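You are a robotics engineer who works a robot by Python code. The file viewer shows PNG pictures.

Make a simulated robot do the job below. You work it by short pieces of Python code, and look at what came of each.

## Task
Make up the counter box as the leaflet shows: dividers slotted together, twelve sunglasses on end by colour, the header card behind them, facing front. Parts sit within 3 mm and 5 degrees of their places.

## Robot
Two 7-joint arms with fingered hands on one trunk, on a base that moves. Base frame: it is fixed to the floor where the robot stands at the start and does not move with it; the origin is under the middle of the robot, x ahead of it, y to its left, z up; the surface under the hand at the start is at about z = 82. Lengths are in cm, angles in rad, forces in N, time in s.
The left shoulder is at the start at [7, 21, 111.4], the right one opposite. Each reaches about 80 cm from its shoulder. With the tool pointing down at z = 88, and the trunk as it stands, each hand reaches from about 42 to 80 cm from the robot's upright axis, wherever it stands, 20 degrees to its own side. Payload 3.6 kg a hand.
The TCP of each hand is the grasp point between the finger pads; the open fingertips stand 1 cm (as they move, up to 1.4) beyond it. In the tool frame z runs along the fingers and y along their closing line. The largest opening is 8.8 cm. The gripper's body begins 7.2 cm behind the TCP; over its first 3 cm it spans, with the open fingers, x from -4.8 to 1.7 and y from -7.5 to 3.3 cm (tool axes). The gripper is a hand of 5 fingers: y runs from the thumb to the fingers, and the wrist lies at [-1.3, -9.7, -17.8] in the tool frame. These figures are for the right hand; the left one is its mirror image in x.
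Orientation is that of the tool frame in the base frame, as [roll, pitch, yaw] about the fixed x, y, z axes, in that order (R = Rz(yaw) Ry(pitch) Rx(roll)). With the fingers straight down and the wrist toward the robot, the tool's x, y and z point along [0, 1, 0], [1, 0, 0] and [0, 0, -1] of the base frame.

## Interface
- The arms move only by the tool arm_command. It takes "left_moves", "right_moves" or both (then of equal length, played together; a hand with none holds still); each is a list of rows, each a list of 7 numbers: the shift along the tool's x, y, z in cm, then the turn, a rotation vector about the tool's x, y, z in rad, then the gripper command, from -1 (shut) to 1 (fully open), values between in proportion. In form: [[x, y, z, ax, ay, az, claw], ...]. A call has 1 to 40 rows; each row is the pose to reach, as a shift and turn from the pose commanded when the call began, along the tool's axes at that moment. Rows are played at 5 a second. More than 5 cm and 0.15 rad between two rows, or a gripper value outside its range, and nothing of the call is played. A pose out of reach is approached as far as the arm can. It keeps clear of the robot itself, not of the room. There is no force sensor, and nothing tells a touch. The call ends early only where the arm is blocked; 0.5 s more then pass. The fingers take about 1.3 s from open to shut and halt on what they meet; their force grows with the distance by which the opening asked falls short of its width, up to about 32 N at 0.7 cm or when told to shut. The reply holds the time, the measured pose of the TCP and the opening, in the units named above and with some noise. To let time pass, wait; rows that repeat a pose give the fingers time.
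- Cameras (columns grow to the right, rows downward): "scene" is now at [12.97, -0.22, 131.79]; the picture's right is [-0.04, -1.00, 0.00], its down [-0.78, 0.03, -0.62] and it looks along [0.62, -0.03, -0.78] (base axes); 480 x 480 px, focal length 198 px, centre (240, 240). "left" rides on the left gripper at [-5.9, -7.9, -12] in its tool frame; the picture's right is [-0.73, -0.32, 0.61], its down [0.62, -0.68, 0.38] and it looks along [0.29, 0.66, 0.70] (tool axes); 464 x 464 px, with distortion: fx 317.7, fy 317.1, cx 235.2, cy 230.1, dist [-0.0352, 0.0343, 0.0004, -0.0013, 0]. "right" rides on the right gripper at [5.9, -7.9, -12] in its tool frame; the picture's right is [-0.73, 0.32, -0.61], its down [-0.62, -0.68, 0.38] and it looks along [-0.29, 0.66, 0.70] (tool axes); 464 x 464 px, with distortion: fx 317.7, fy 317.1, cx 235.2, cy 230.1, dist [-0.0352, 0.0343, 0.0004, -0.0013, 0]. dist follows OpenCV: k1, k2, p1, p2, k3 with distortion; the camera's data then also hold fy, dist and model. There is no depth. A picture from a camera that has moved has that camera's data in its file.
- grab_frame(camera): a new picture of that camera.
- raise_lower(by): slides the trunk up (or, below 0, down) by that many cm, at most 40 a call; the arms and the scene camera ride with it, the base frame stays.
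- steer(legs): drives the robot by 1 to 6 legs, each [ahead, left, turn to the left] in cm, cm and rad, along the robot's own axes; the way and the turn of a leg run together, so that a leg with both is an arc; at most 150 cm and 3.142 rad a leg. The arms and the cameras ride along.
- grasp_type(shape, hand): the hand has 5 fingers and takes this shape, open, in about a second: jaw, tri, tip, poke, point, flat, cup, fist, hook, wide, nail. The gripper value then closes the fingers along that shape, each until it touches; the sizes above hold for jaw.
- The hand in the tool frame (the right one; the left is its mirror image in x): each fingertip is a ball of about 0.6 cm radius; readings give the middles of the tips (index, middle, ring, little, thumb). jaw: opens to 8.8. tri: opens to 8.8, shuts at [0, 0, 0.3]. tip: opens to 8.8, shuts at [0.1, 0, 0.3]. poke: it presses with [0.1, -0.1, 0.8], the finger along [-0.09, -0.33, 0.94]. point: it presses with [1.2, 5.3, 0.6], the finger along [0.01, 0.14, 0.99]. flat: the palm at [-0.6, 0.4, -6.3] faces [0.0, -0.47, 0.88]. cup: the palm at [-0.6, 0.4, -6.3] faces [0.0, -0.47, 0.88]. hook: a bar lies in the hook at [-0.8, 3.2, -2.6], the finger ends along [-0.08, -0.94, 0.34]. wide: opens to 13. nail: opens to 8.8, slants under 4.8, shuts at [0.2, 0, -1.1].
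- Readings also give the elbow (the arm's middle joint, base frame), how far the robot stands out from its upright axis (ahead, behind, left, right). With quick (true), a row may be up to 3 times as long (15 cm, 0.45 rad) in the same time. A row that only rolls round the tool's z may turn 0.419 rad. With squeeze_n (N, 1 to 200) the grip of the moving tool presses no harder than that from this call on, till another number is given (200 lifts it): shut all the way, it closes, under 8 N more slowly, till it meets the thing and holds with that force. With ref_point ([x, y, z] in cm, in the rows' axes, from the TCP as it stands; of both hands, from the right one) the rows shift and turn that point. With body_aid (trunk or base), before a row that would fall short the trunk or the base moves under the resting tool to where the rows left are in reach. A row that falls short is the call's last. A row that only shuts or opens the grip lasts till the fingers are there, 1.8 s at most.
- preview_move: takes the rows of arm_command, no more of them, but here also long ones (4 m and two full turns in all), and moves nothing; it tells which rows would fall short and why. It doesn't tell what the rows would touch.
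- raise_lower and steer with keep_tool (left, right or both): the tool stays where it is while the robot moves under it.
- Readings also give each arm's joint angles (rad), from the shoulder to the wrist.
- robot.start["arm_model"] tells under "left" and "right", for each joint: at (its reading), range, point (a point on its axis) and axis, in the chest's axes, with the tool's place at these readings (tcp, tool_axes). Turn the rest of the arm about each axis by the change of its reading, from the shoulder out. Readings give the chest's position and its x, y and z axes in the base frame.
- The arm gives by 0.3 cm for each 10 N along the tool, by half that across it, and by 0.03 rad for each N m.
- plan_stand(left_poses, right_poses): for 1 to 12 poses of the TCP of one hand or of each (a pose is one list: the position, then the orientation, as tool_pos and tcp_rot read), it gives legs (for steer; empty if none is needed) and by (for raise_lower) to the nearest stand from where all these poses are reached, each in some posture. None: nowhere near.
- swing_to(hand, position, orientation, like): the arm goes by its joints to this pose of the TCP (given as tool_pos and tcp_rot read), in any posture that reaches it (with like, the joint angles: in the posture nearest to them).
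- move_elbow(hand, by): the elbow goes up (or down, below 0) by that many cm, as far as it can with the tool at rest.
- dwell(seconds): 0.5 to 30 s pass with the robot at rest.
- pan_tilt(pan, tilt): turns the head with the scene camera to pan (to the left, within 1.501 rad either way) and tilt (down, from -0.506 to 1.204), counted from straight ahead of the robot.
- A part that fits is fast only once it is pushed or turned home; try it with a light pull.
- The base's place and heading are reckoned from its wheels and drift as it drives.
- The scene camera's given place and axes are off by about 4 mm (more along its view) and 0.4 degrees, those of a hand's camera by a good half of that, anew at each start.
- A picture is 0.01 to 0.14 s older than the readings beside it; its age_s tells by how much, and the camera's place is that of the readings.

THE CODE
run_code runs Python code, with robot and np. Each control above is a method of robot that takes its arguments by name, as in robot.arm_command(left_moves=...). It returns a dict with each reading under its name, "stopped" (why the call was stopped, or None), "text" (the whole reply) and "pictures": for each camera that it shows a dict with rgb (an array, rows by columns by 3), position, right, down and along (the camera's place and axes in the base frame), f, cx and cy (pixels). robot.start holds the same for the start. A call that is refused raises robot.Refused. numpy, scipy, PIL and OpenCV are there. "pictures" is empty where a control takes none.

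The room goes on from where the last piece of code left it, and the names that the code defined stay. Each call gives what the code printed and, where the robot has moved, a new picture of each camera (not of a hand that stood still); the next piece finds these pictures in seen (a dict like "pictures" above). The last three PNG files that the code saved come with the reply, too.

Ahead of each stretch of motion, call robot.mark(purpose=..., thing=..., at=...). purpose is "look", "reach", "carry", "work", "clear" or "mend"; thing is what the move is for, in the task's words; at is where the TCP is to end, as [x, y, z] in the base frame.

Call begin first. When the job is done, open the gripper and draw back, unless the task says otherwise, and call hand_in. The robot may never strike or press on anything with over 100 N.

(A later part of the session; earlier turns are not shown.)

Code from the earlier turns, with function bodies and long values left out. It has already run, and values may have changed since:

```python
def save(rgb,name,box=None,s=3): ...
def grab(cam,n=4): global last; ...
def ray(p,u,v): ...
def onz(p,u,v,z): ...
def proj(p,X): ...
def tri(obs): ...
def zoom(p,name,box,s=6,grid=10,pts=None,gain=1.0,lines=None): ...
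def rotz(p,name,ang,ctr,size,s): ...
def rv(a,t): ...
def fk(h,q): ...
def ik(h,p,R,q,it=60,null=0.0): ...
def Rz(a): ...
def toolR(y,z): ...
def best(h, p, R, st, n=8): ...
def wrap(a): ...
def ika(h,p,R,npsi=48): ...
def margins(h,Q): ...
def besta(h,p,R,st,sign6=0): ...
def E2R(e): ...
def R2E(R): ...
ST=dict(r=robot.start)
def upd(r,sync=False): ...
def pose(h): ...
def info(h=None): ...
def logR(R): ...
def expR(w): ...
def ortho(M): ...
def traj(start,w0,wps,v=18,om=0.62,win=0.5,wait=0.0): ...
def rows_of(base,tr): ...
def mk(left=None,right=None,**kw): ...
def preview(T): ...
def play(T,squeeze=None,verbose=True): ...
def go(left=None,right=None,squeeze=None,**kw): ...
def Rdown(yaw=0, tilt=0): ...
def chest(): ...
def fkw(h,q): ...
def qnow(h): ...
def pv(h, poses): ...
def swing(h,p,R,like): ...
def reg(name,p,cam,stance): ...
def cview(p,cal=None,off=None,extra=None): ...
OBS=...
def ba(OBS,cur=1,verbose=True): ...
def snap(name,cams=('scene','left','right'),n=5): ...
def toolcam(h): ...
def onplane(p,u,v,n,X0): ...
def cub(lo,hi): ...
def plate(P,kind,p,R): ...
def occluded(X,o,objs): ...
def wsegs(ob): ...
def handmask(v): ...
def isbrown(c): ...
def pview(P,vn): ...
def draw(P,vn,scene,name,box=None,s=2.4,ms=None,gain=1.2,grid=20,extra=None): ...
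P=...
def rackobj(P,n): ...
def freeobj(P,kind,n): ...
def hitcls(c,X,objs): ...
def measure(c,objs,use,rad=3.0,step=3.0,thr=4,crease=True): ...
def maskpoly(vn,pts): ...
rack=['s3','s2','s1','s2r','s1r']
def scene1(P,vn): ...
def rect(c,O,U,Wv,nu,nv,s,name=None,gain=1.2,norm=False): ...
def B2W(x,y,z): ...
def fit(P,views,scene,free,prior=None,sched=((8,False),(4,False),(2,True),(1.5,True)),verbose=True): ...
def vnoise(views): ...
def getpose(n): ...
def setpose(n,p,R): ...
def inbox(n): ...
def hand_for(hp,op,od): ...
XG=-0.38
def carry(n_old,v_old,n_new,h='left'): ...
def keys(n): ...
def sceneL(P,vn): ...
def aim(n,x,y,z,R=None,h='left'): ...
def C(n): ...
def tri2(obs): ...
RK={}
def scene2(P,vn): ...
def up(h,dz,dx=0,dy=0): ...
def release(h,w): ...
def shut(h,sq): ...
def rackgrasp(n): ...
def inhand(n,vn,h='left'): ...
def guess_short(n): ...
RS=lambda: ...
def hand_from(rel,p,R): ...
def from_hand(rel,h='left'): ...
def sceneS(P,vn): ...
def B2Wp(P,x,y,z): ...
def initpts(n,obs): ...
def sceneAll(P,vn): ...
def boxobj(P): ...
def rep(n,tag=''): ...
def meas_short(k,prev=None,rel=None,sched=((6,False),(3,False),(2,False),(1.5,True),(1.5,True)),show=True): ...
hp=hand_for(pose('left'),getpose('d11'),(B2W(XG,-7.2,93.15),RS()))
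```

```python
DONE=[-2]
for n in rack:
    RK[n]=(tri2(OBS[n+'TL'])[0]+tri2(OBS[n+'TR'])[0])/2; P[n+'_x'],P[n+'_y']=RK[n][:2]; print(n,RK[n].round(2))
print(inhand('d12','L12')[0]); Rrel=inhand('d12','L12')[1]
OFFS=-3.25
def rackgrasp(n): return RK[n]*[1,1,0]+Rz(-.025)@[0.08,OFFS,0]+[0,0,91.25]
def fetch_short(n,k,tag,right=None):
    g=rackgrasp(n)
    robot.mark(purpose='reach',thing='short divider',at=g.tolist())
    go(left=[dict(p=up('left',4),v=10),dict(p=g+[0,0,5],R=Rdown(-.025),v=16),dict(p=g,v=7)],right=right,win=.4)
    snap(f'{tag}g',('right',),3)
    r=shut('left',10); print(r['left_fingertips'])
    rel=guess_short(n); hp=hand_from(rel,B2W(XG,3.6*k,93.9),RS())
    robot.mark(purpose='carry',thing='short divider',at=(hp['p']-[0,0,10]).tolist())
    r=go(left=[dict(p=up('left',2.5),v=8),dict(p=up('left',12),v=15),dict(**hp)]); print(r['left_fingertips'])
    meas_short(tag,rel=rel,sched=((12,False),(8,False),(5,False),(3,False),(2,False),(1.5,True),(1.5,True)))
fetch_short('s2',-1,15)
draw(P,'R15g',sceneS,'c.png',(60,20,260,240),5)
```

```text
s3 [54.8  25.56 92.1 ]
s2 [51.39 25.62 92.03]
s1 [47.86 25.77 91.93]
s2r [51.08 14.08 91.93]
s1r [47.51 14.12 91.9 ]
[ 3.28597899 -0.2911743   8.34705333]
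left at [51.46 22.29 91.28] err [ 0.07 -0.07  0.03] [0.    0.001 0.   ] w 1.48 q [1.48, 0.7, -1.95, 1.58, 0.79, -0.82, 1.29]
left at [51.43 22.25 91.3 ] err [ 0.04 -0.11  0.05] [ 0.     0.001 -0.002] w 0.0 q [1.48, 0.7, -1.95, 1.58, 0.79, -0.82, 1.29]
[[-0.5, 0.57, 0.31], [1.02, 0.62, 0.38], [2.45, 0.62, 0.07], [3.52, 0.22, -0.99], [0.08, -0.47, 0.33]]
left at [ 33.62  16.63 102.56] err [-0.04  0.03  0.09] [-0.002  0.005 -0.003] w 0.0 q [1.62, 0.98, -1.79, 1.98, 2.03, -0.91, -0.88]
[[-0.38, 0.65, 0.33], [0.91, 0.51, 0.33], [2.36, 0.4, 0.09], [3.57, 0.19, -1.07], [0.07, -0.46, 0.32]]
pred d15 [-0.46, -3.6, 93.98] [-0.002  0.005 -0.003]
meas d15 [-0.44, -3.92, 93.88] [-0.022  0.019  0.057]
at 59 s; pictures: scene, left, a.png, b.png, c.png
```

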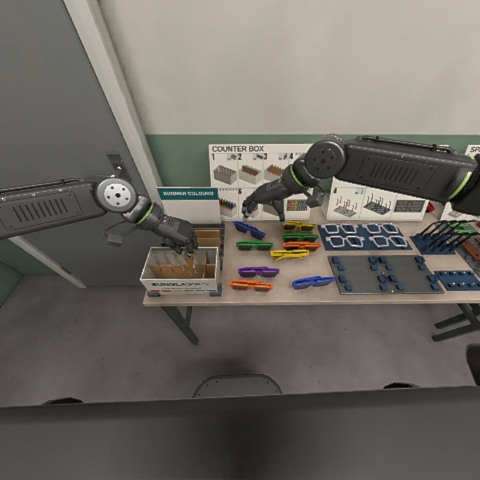

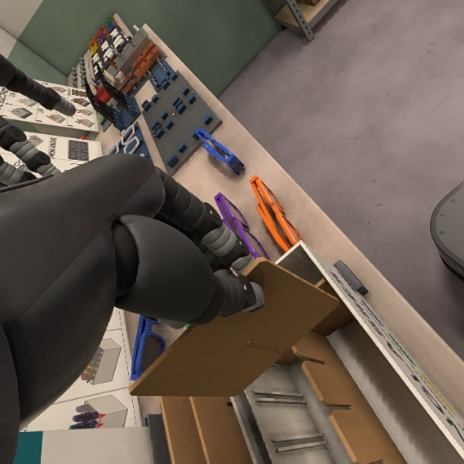

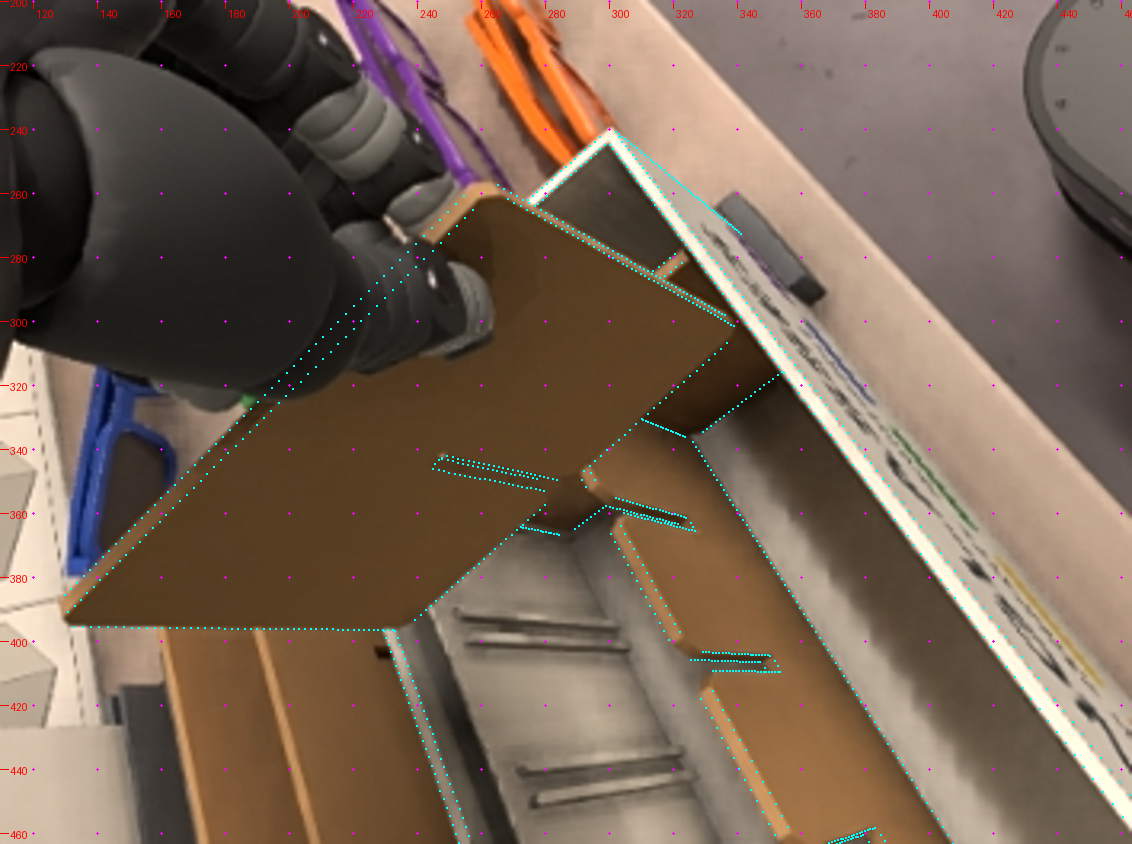

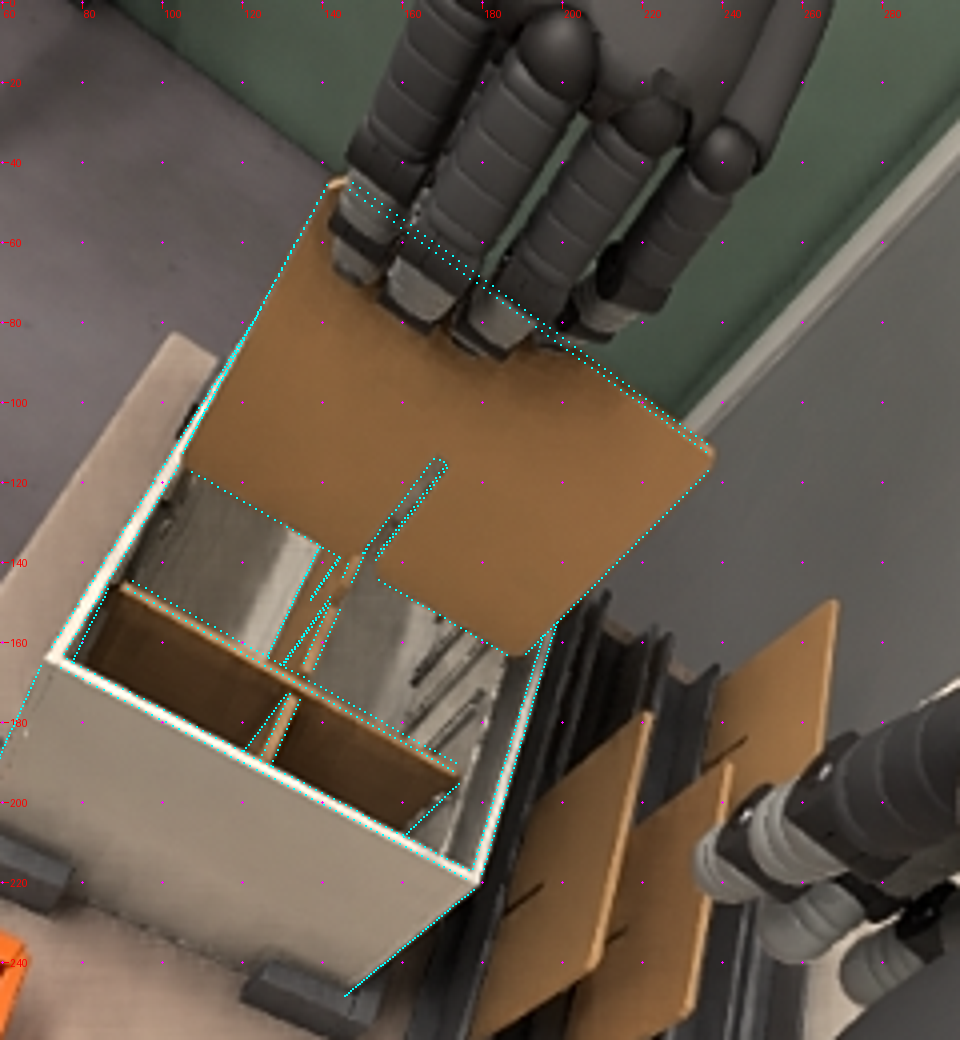

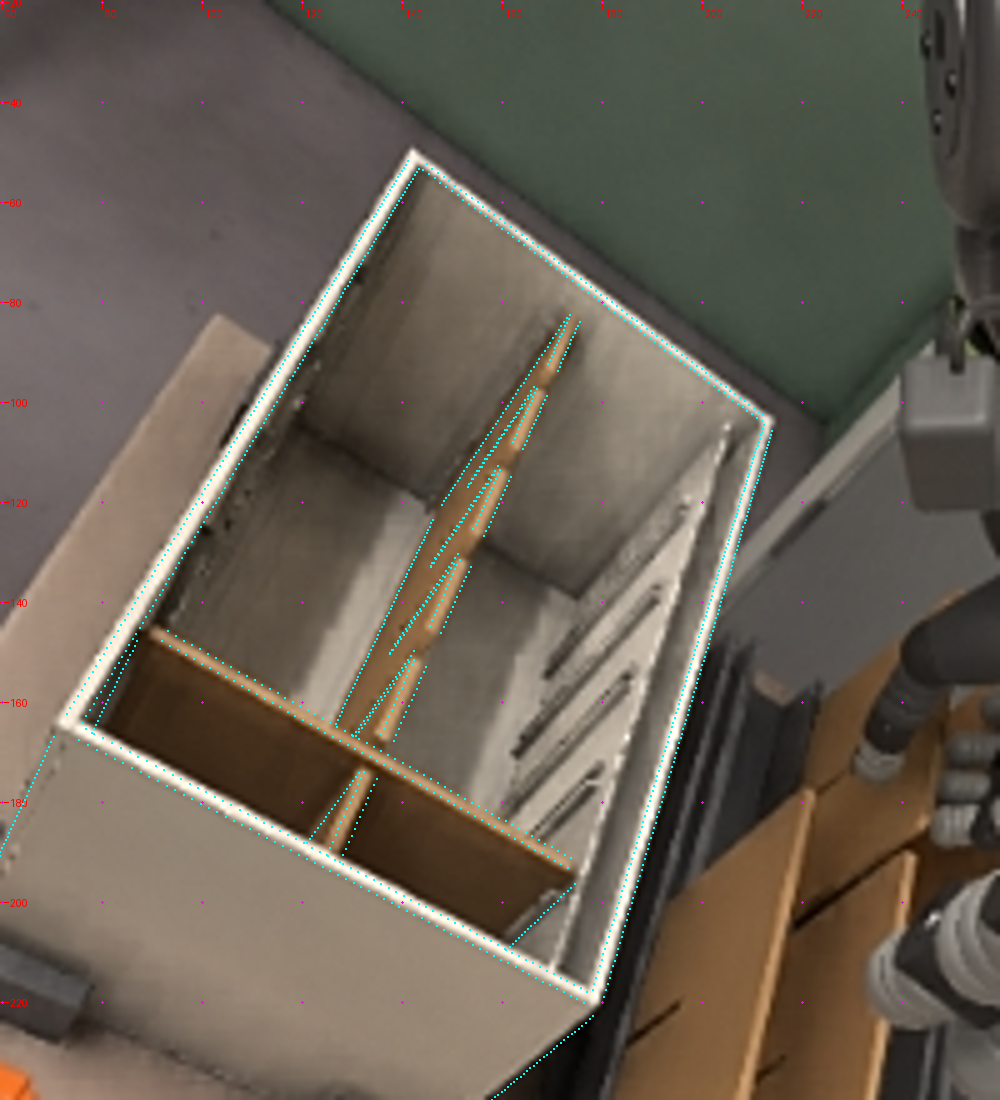

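```python
def insert_short(k,tag):
    go(left=[dict(**aim(f'd{tag}',XG,3.6*k,93.1,RS()),v=4,om=.25)],win=.3)
    meas_short(tag+1,tag,show=False); n=f'd{tag+1}'
    p,R=inbox(n); e=logR(R@Rz(np.pi/2))
    if abs(p[0]-XG)>.3 or abs(p[1]-3.6*k)>.3 or np.abs(e).max()>.04: raise RuntimeError('not aligned')
    r=go(left=[dict(**aim(n,XG,3.6*k,92.9,RS()),v=2,om=.1),dict(**aim(n,XG,3.6*k,90.3,RS()),v=3.5),dict(**aim(n,XG,3.6*k,83.9,RS()),v=6)],win=.3); print(r['left_fingertips'])
    meas_short(tag+2,tag+1,sched=((4,False),(2,True),(1.5,True)))
insert_short(-1,15)
```

```text
left at [ 33.61  16.97 101.65] err [0.03 0.04 0.02] [-0.004 -0.001 -0.003] w 0.0 q [1.61, 0.97, -1.8, 1.97, 2.01, -0.92, -0.94]
pred d16 [-0.25, -3.61, 93.05] [-0.002 -0.006 -0.001]
meas d16 [-0.31, -3.63, 93.15] [-0.001 -0.002  0.005]
left at [33.32 16.96 92.46] err [-0.2  -0.01  0.08] [-0.005 -0.003  0.002] w 0.0 q [1.41, 0.92, -1.85, 1.87, 1.92, -0.78, -1.05]
[[-0.38, 0.65, 0.33], [0.91, 0.51, 0.33], [2.36, 0.4, 0.09], [3.57, 0.19, -1.07], [0.07, -0.46, 0.32]]
pred d17 [-0.6, -3.65, 83.96] [-0.001 -0.002  0.005]
meas d17 [-0.54, -3.24, 83.96] [ 0.024  0.025 -0.022]
at 63 s; pictures: scene, left, a.png, b.png
```

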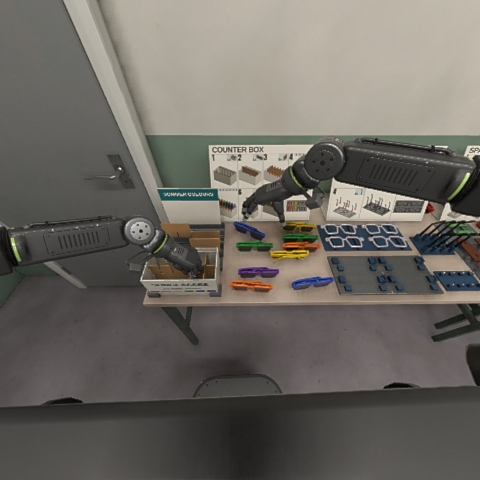

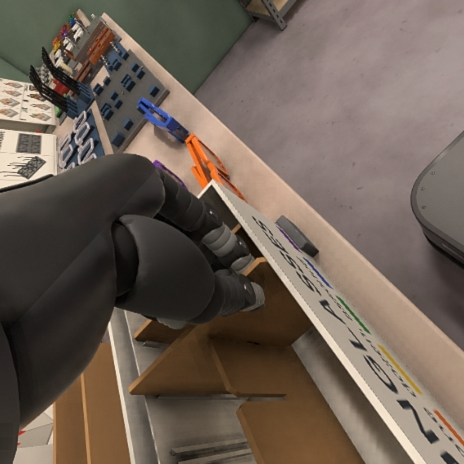

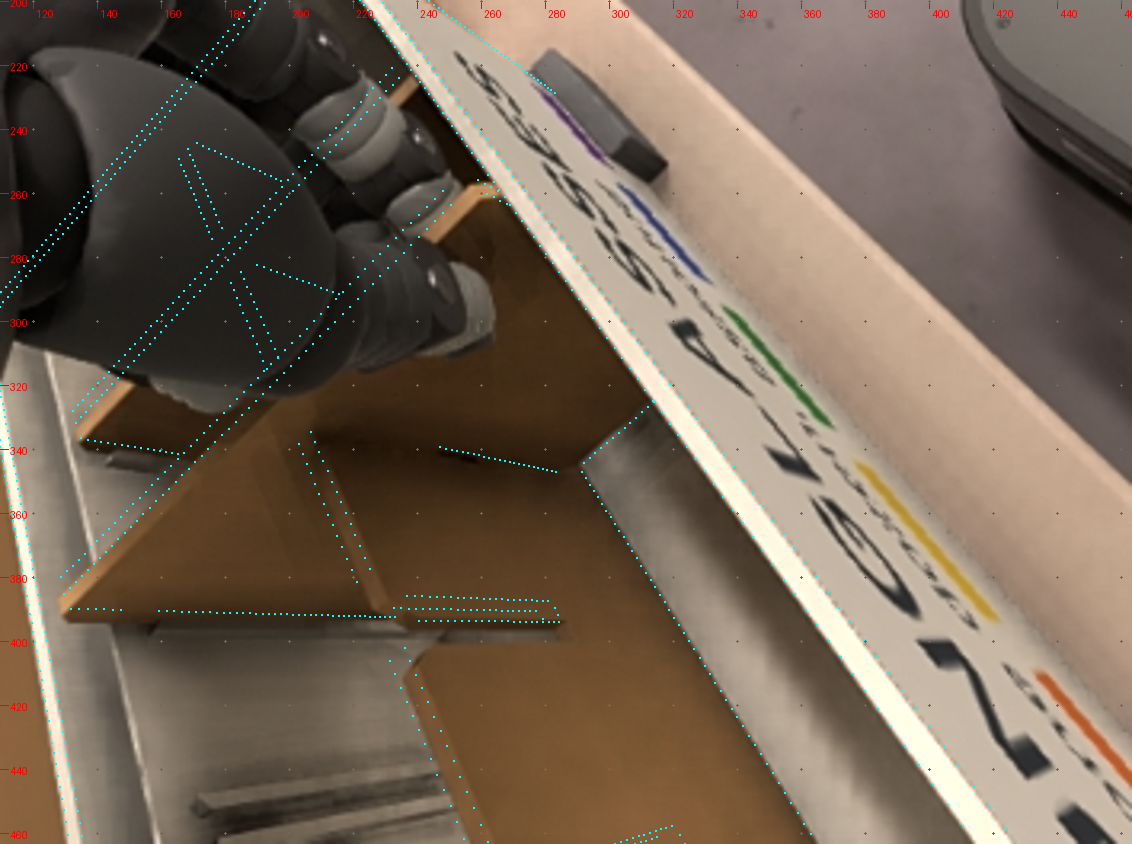

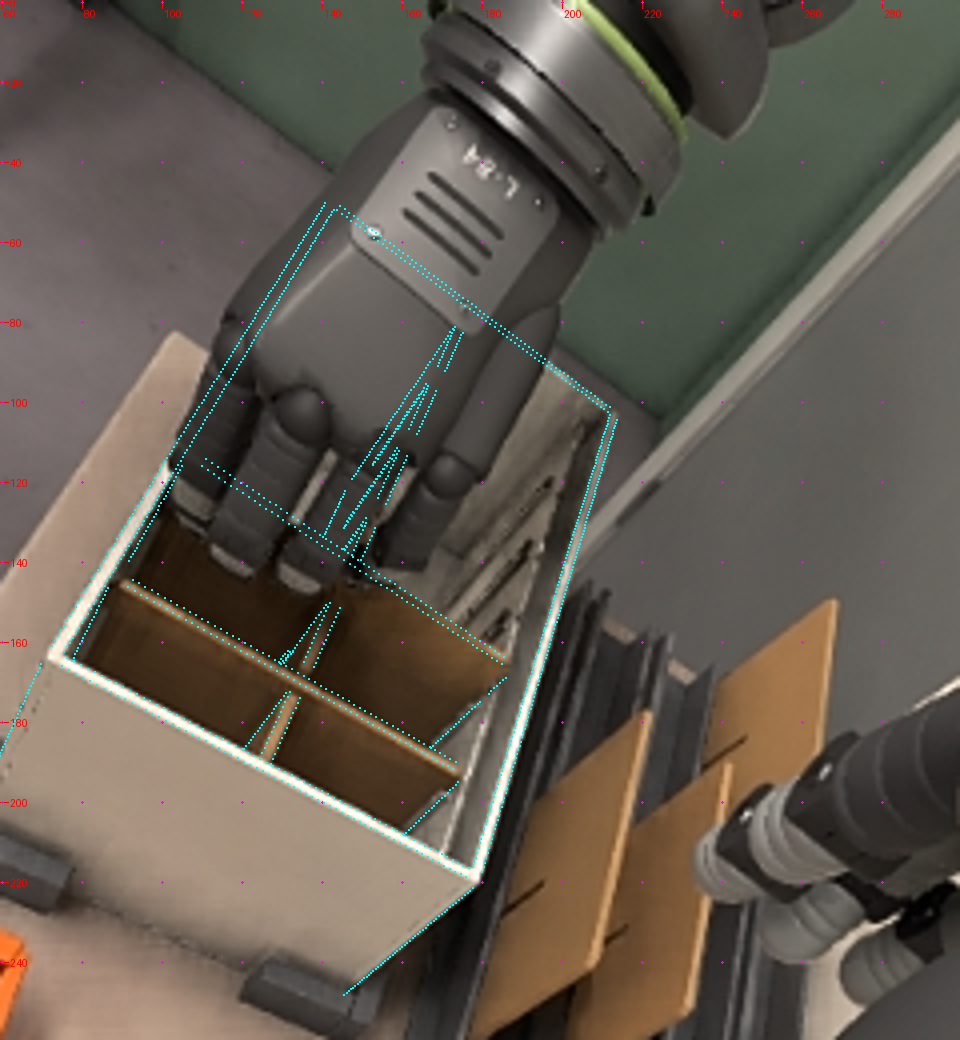

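```python
def let_short(k):
    robot.mark(purpose='clear',thing='short divider',at=up('left',4).tolist()); release('left',1.5); DONE.append(k)
let_short(-1)
Rrel=ortho(inhand('d12','L12')[1]+inhand('d16','L16')[1])
fetch_short('s3',0,18)
draw(P,'R18g',sceneS,'c.png',(60,20,260,240),5)
```

```text
left at [33.32 16.98 92.45] err [-0.2   0.01  0.07] [-0.005 -0.003  0.002] w 1.57 q [1.41, 0.92, -1.85, 1.87, 1.92, -0.77, -1.05]
left at [54.72 22.5  91.21] err [-0.08  0.19 -0.04] [-0.004  0.005  0.   ] w 1.56 q [1.45, 0.64, -1.9, 1.41, 0.89, -0.77, 1.15]
left at [54.72 22.51 91.21] err [-0.08  0.2  -0.04] [-0.004  0.004 -0.003] w 0.0 q [1.45, 0.64, -1.9, 1.41, 0.89, -0.77, 1.15]
[[-0.55, 0.32, 0.3], [0.93, 0.45, 0.3], [2.33, 0.29, 0.09], [3.6, 0.12, -1.01], [0.02, -0.86, 0.21]]
left at [ 33.92  20.45 102.46] err [-0.14  0.14  0.08] [-0.002  0.001  0.002] w 0.0 q [1.51, 1.06, -1.68, 1.94, 2.02, -1.01, -1.0]
[[-0.64, 0.52, 0.21], [0.96, 0.44, 0.34], [2.28, 0.28, -0.01], [3.6, 0.12, -1.01], [-0.15, -0.55, 0.22]]
pred d18 [-0.54, 0.12, 93.98] [-0.002  0.001  0.002]
meas d18 [-0.1, 0.63, 93.98] [ 0.067 -0.008  0.039]
at 76 s; pictures: scene, left, a.png, b.png, c.png
```

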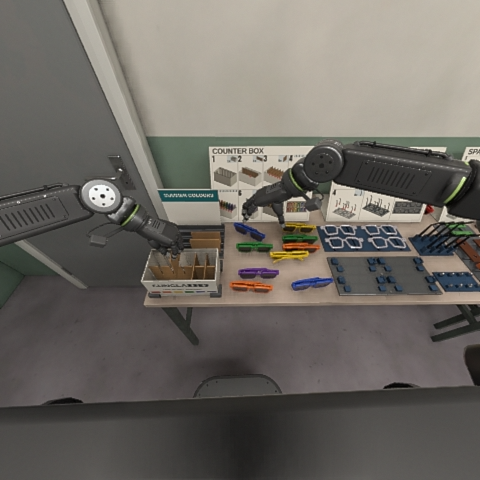

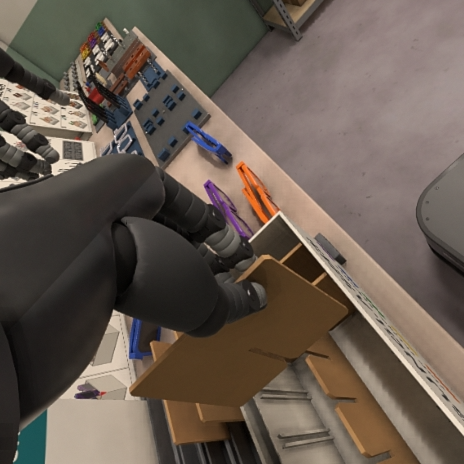

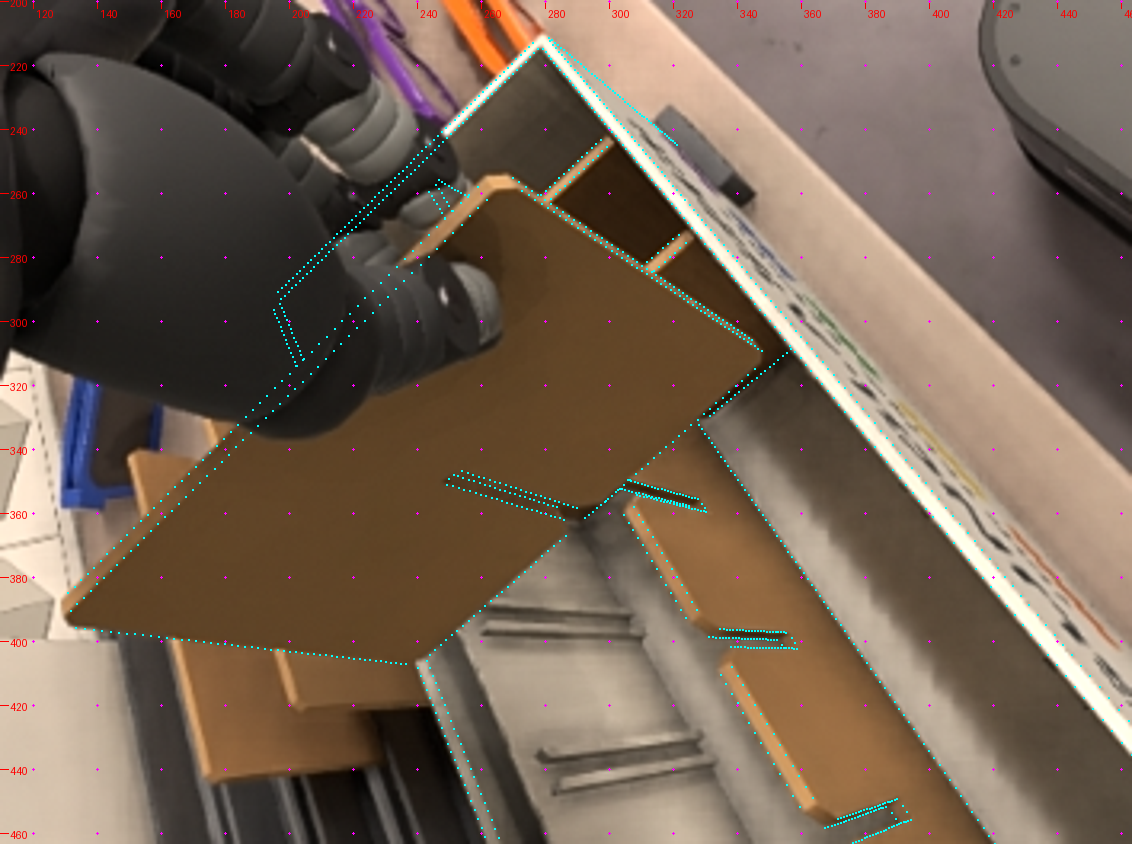

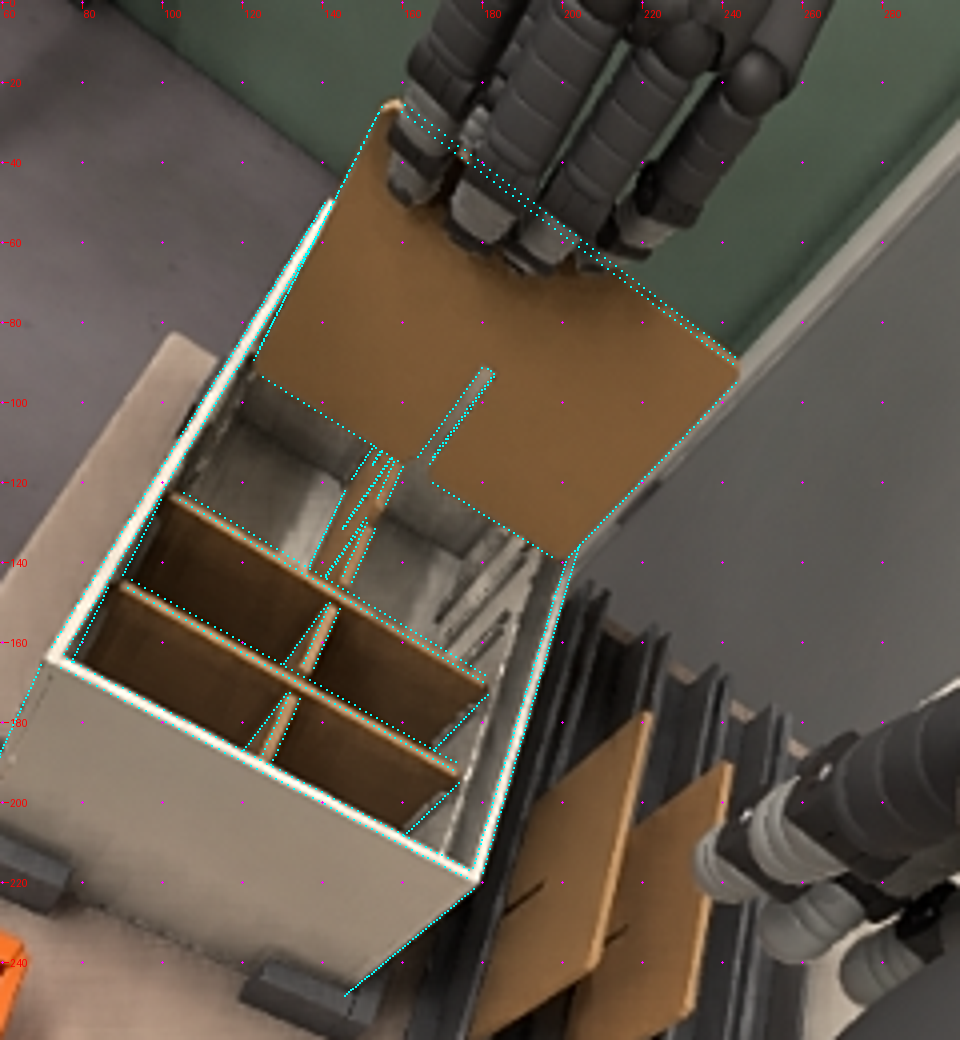

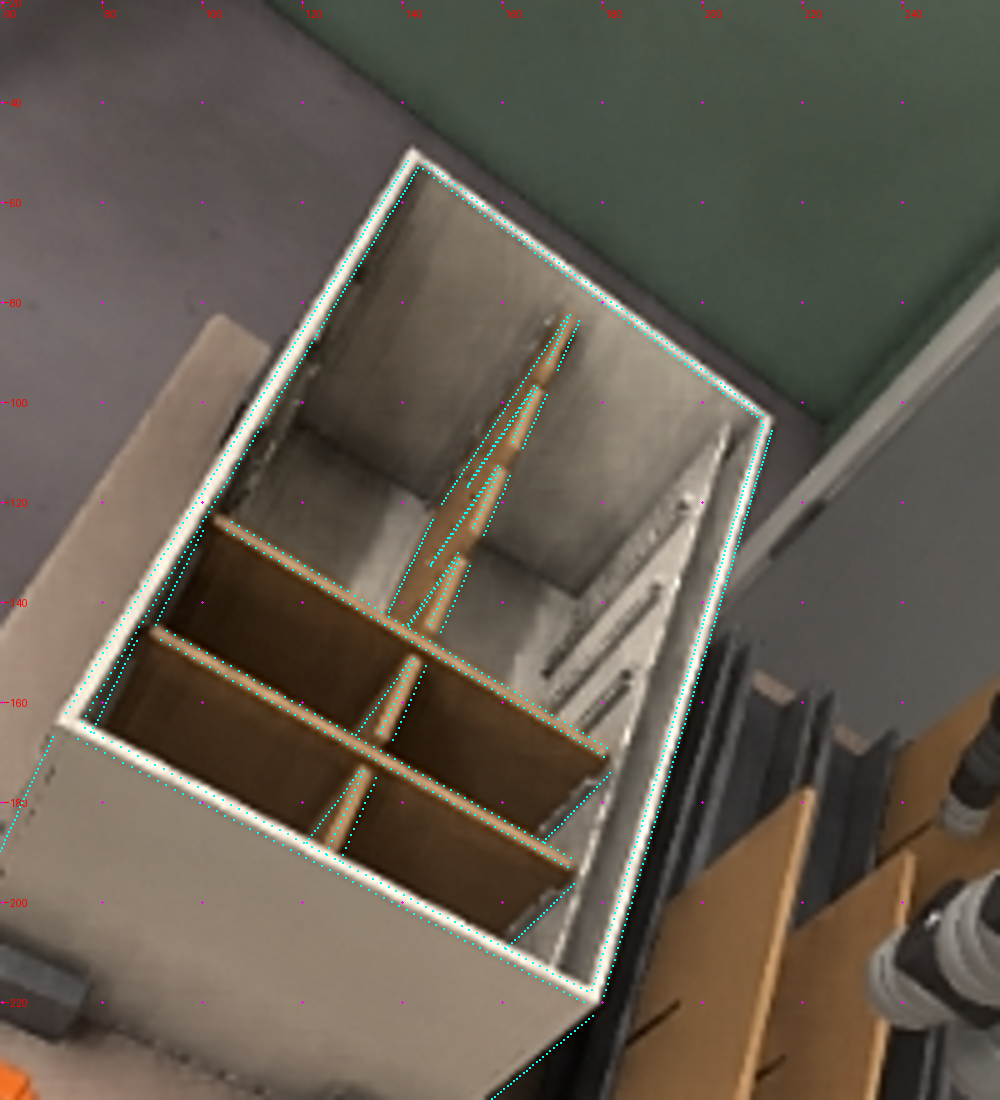

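```python
def insert_short(k,tag):
    go(left=[dict(**aim(f'd{tag}',XG,3.6*k,93.15,RS()),v=4,om=.25)],win=.3)
    meas_short(tag+1,tag,show=False); n=f'd{tag+1}'
    p,R=inbox(n); e=logR(R@Rz(np.pi/2))
    if abs(p[0]-XG)>.3 or abs(p[1]-3.6*k)>.3 or np.abs(e).max()>.04: raise RuntimeError('not aligned')
    r=go(left=[dict(**aim(n,XG,3.6*k,92.9,RS()),v=2,om=.1),dict(**aim(n,XG,3.6*k,90.3,RS()),v=3.5),dict(**aim(n,XG,3.6*k,83.9,RS()),v=6)],win=.3); print(r['left_fingertips'])
    t=str(tag+2); snap(t,('left','right'),2); carry(n,f'L{tag+1}','d'+t)
    draw(P,'L'+t,sceneS,'a.png',(110,200,464,464),3); draw(P,'R'+t,sceneS,'b.png',(60,0,300,260),3.5)
insert_short(0,18)
```

```text
left at [ 33.89  20.3  101.62] err [ 0.05 -0.08  0.03] [ 0.004  0.003 -0.001] w 0.0 q [1.46, 1.07, -1.66, 1.9, 2.1, -1.01, -1.13]
pred d19 [-0.21, -0.17, 93.09] [ 0.007  0.001 -0.003]
meas d19 [-0.32, 0.04, 93.1] [ 0.007  0.001 -0.004]
left at [33.87 20.36 92.33] err [ 0.1  -0.03 -0.06] [0.003 0.001 0.002] w 0.0 q [1.28, 1.0, -1.72, 1.79, 2.06, -0.86, -1.28]
[[-0.35, 0.54, 0.28], [0.91, 0.41, 0.26], [2.3, 0.19, 0.0], [3.6, 0.12, -1.01], [0.03, -0.79, 0.18]]
at 80 s; pictures: scene, left, a.png, b.png
```

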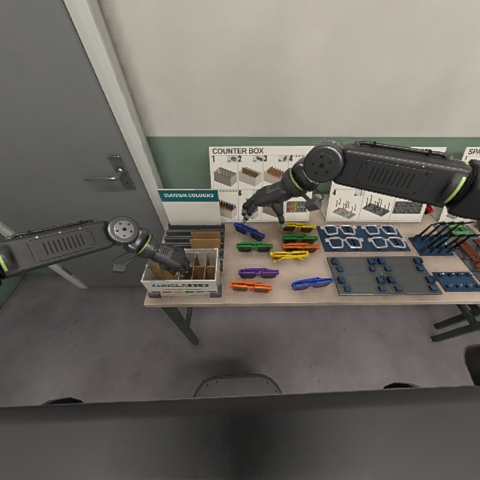

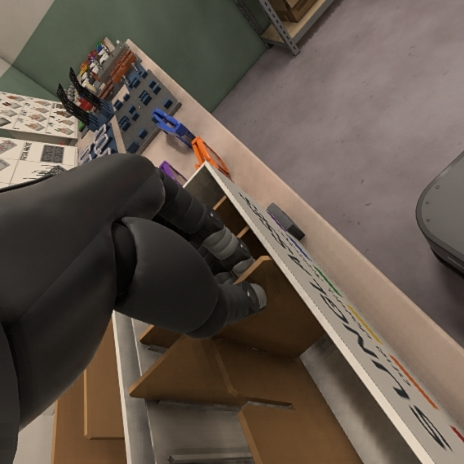

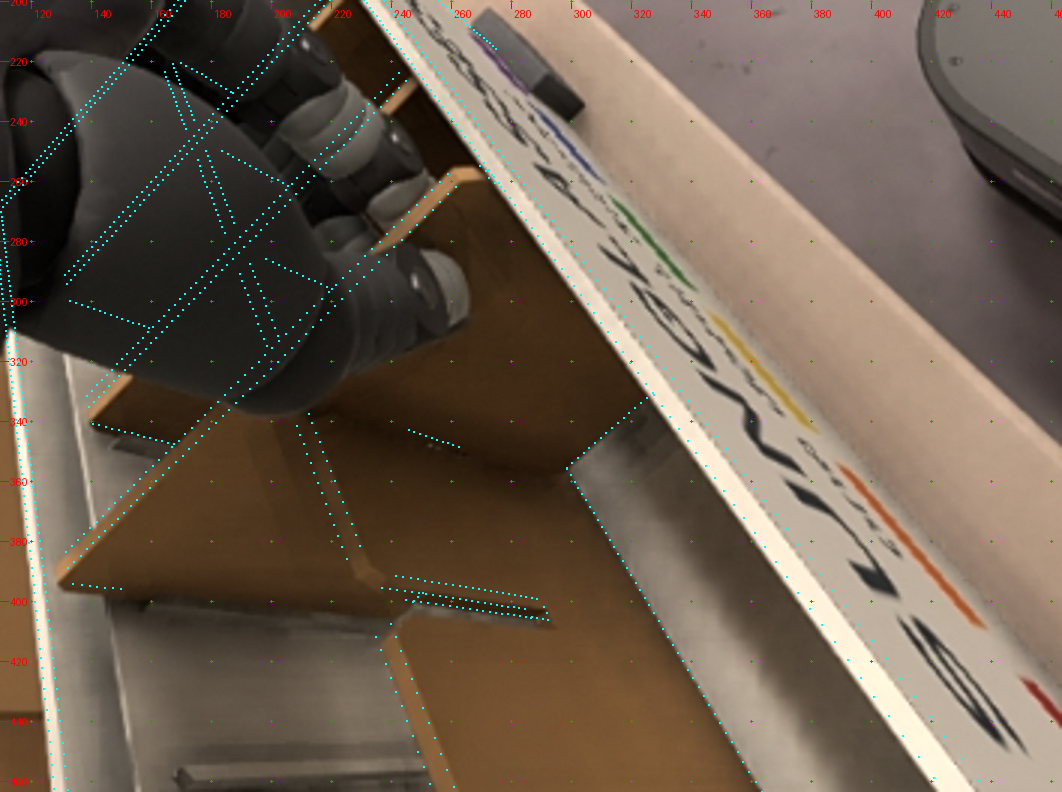

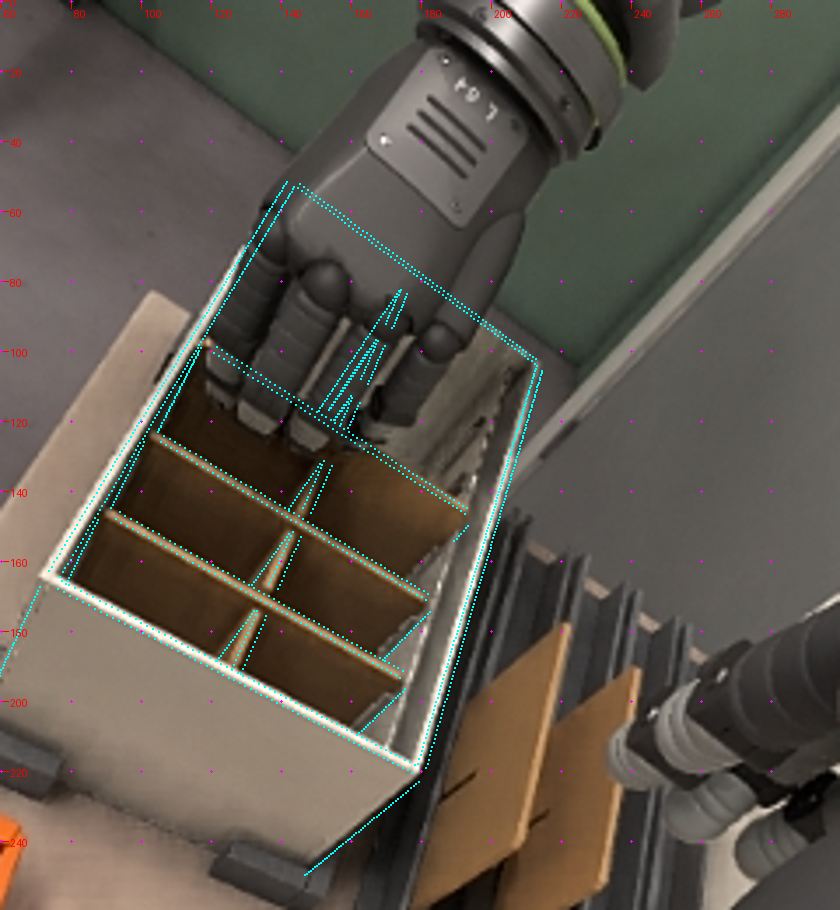

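```python
let_short(0)
def meas_short(k,prev=None,rel=None,sched=((6,False),(3,False),(2,False),(1.5,True),(1.5,True)),show=True):
    k=str(k); snap(k,('left','right'),4)
    if rel is not None: setpose('d'+k,*from_hand(rel))
    else: carry(f'd{prev}',f'L{prev}','d'+k)
    rep('d'+k,'pred')
    fit(P,{v+k:['box','l','s']+[f'p{j}' for j in DONE] for v in 'LR'},sceneS,keys('d'+k)+['bx','by','bw'],dict(bx=(P['bx'],.05),by=(P['by'],.05),bw=(P['bw'],.002)),sched=sched,verbose=False); rep('d'+k,'meas'); print('box',round(P['bx'],2),round(P['by'],2),round(P['bw'],4))
    if show: draw(P,'L'+k,sceneS,'a.png',(110,200,464,464),3.2); draw(P,'R'+k,sceneS,'b.png',(60,0,300,260),4)
Rrel=ortho(inhand('d12','L12')[1]+inhand('d16','L16')[1]+inhand('d19','L19')[1])
fetch_short('s1r',1,21,right=[dict(p=up('right',1,-.5,-4),v=6)])
draw(P,'R21g',sceneS,'c.png',(60,20,260,240),5)
```

```text
left at [33.89 20.36 92.33] err [ 0.12 -0.03 -0.06] [0.003 0.    0.004] w 1.43 q [1.28, 1.0, -1.72, 1.78, 2.06, -0.86, -1.28]
left at [47.72 10.84 91.14] err [ 0.22 -0.03 -0.11] [-0.003  0.005 -0.002] w 1.43 q [1.26, 0.51, -1.7, 1.65, 0.62, -1.12, 1.4]
right at [ 39.5   -8.09 109.09] err [ 0.   -0.09  0.09] [ 0.003  0.    -0.001] w 8.8 q [1.66, 0.93, -1.66, 1.89, 1.86, -0.94, -0.42]
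left at [47.73 10.83 91.14] err [ 0.23 -0.04 -0.11] [-0.001  0.006 -0.003] w 0.02 q [1.26, 0.51, -1.7, 1.65, 0.62, -1.12, 1.4]
[[-0.61, 0.29, 0.27], [0.84, 0.45, 0.35], [2.42, 0.35, 0.1], [3.63, 0.11, -1.06], [-0.02, -0.82, 0.16]]
left at [ 33.76  23.57 102.24] err [-0.16 -0.05 -0.07] [-0.003 -0.004 -0.001] w 0.02 q [1.43, 1.14, -1.59, 1.91, 2.06, -1.08, -1.13]
[[-0.63, 0.39, 0.42], [0.87, 0.24, 0.32], [2.26, 0.02, -0.01], [3.55, 0.0, -1.19], [-0.13, -0.67, 0.22]]
pred d21 [-0.5, 3.52, 93.84] [-0.003 -0.004 -0.001]
meas d21 [-0.24, 3.76, 94.01] [ 0.037 -0.006  0.057]
box 37.51 20.31 -0.0261
at 92 s; pictures: scene, right, left, a.png, b.png, c.png
```

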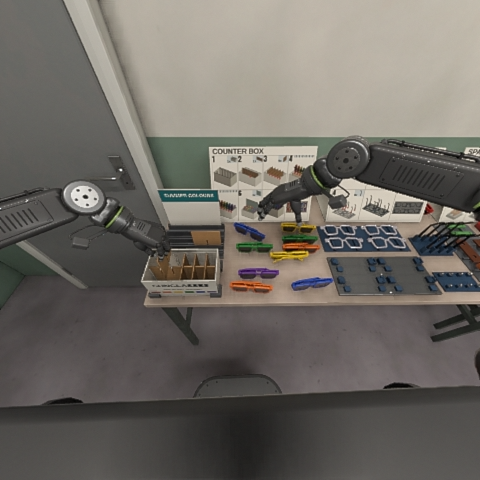

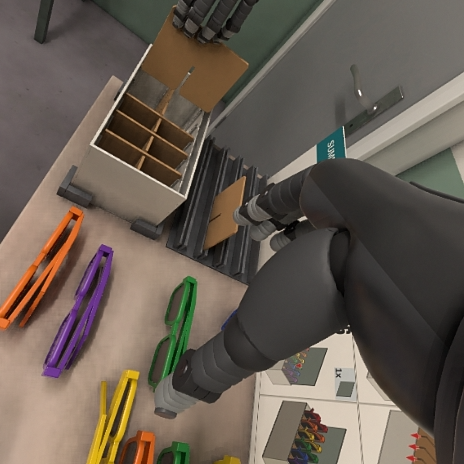

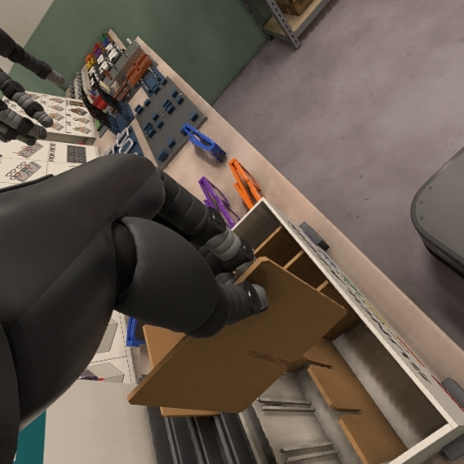

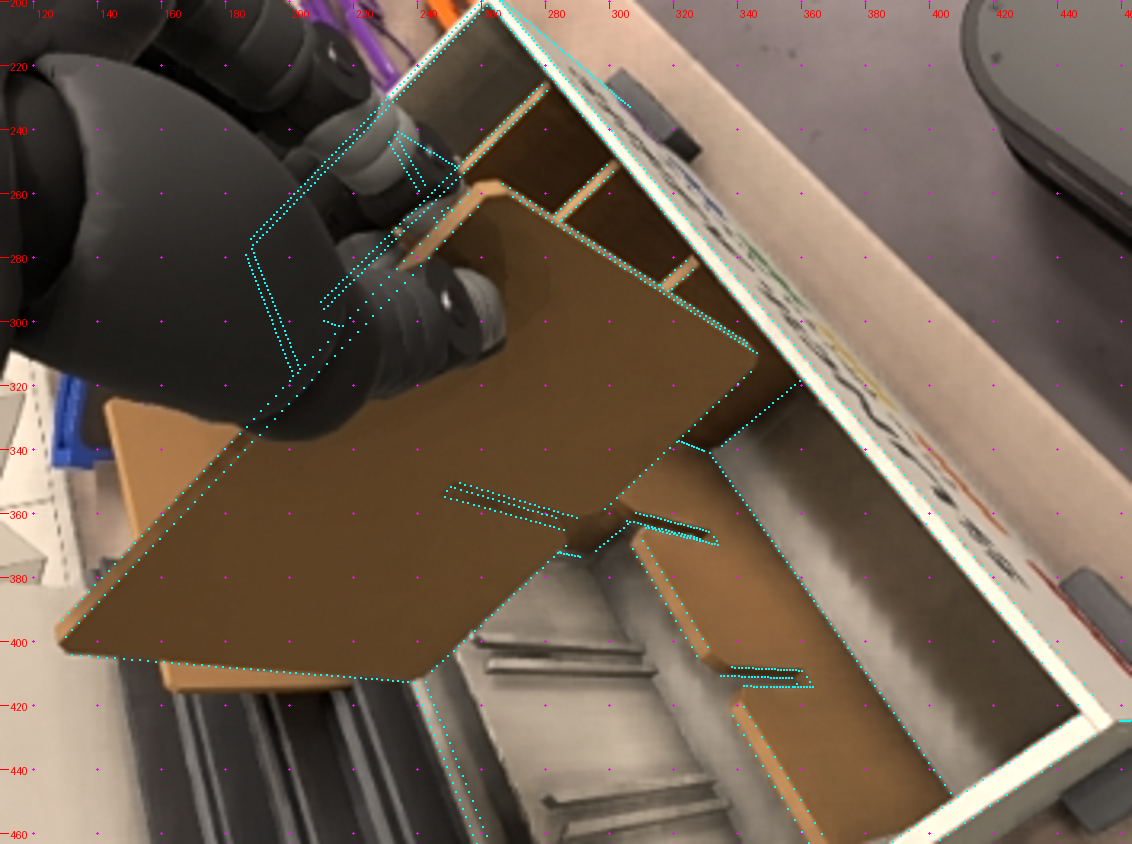

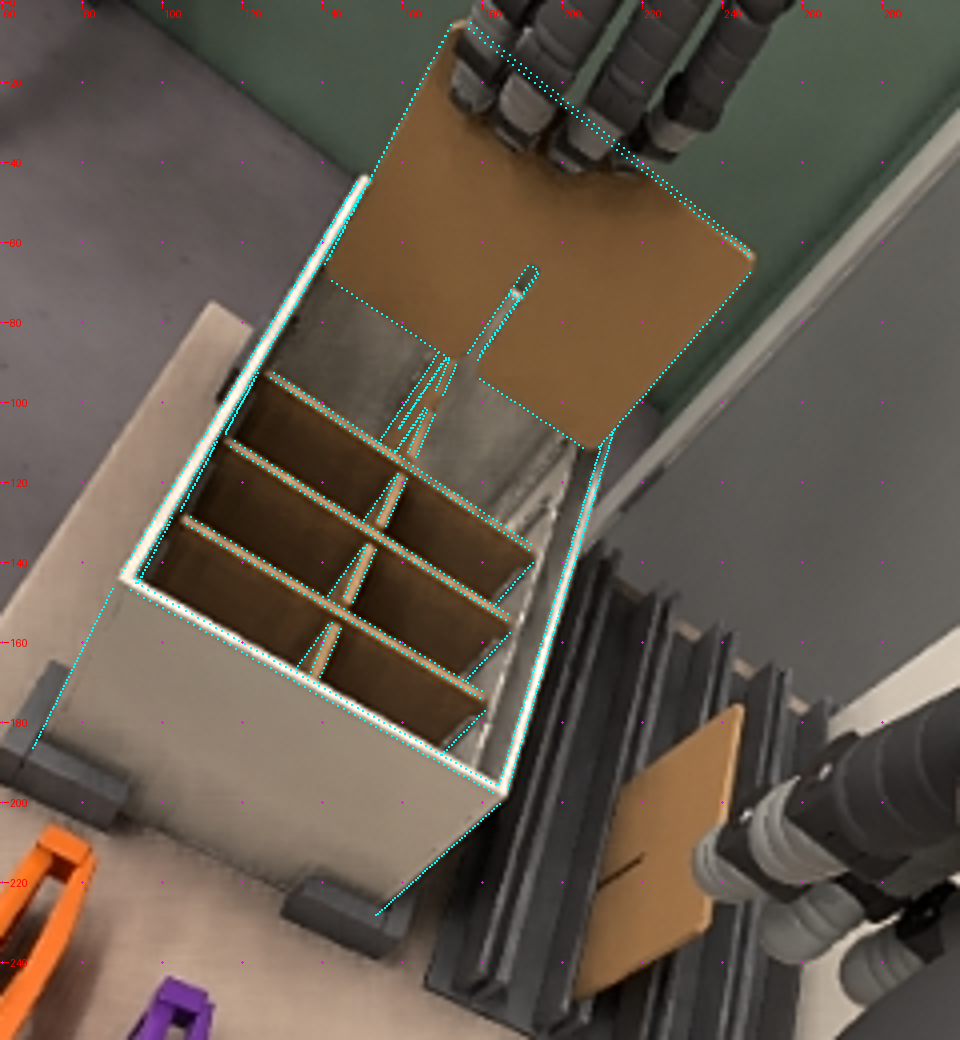

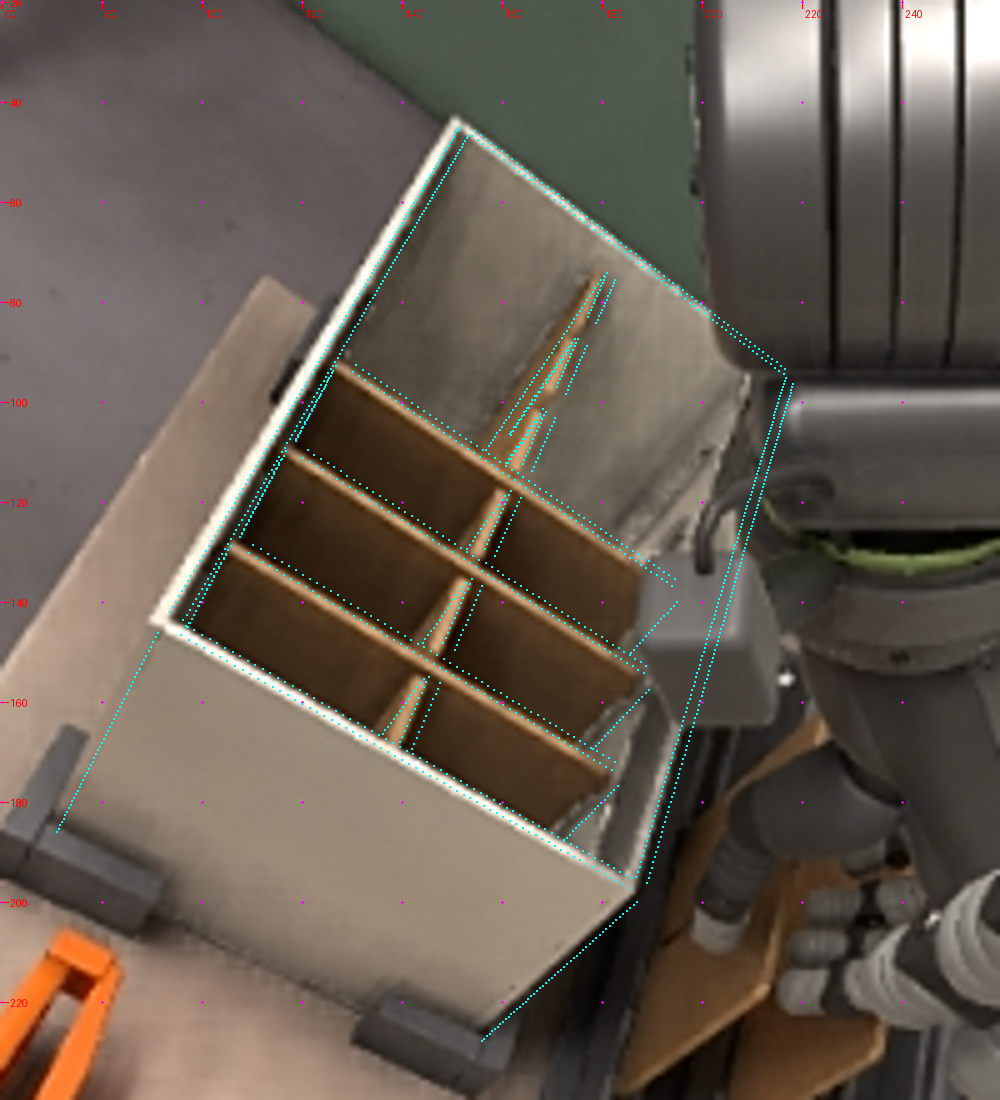

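```python
insert_short(1,21)
```

```text
left at [ 33.78  23.88 101.45] err [-0.03 -0.09 -0.03] [-0.001  0.003  0.003] w 0.02 q [1.39, 1.14, -1.58, 1.87, 2.12, -1.1, -1.24]
pred d22 [-0.31, 3.59, 93.17] [0.002 0.006 0.004]
meas d22 [-0.45, 3.62, 93.06] [0.005 0.    0.003]
box 37.5 20.33 -0.0251
left at [33.8  24.1  92.33] err [-0.08  0.1   0.01] [0.004 0.003 0.006] w 0.02 q [1.26, 1.07, -1.68, 1.75, 2.1, -0.96, -1.4]
[[-0.63, 0.39, 0.42], [0.87, 0.24, 0.32], [2.26, 0.02, -0.01], [3.55, 0.0, -1.19], [0.01, -0.64, 0.19]]
at 96 s; pictures: scene, left, a.png, b.png
```

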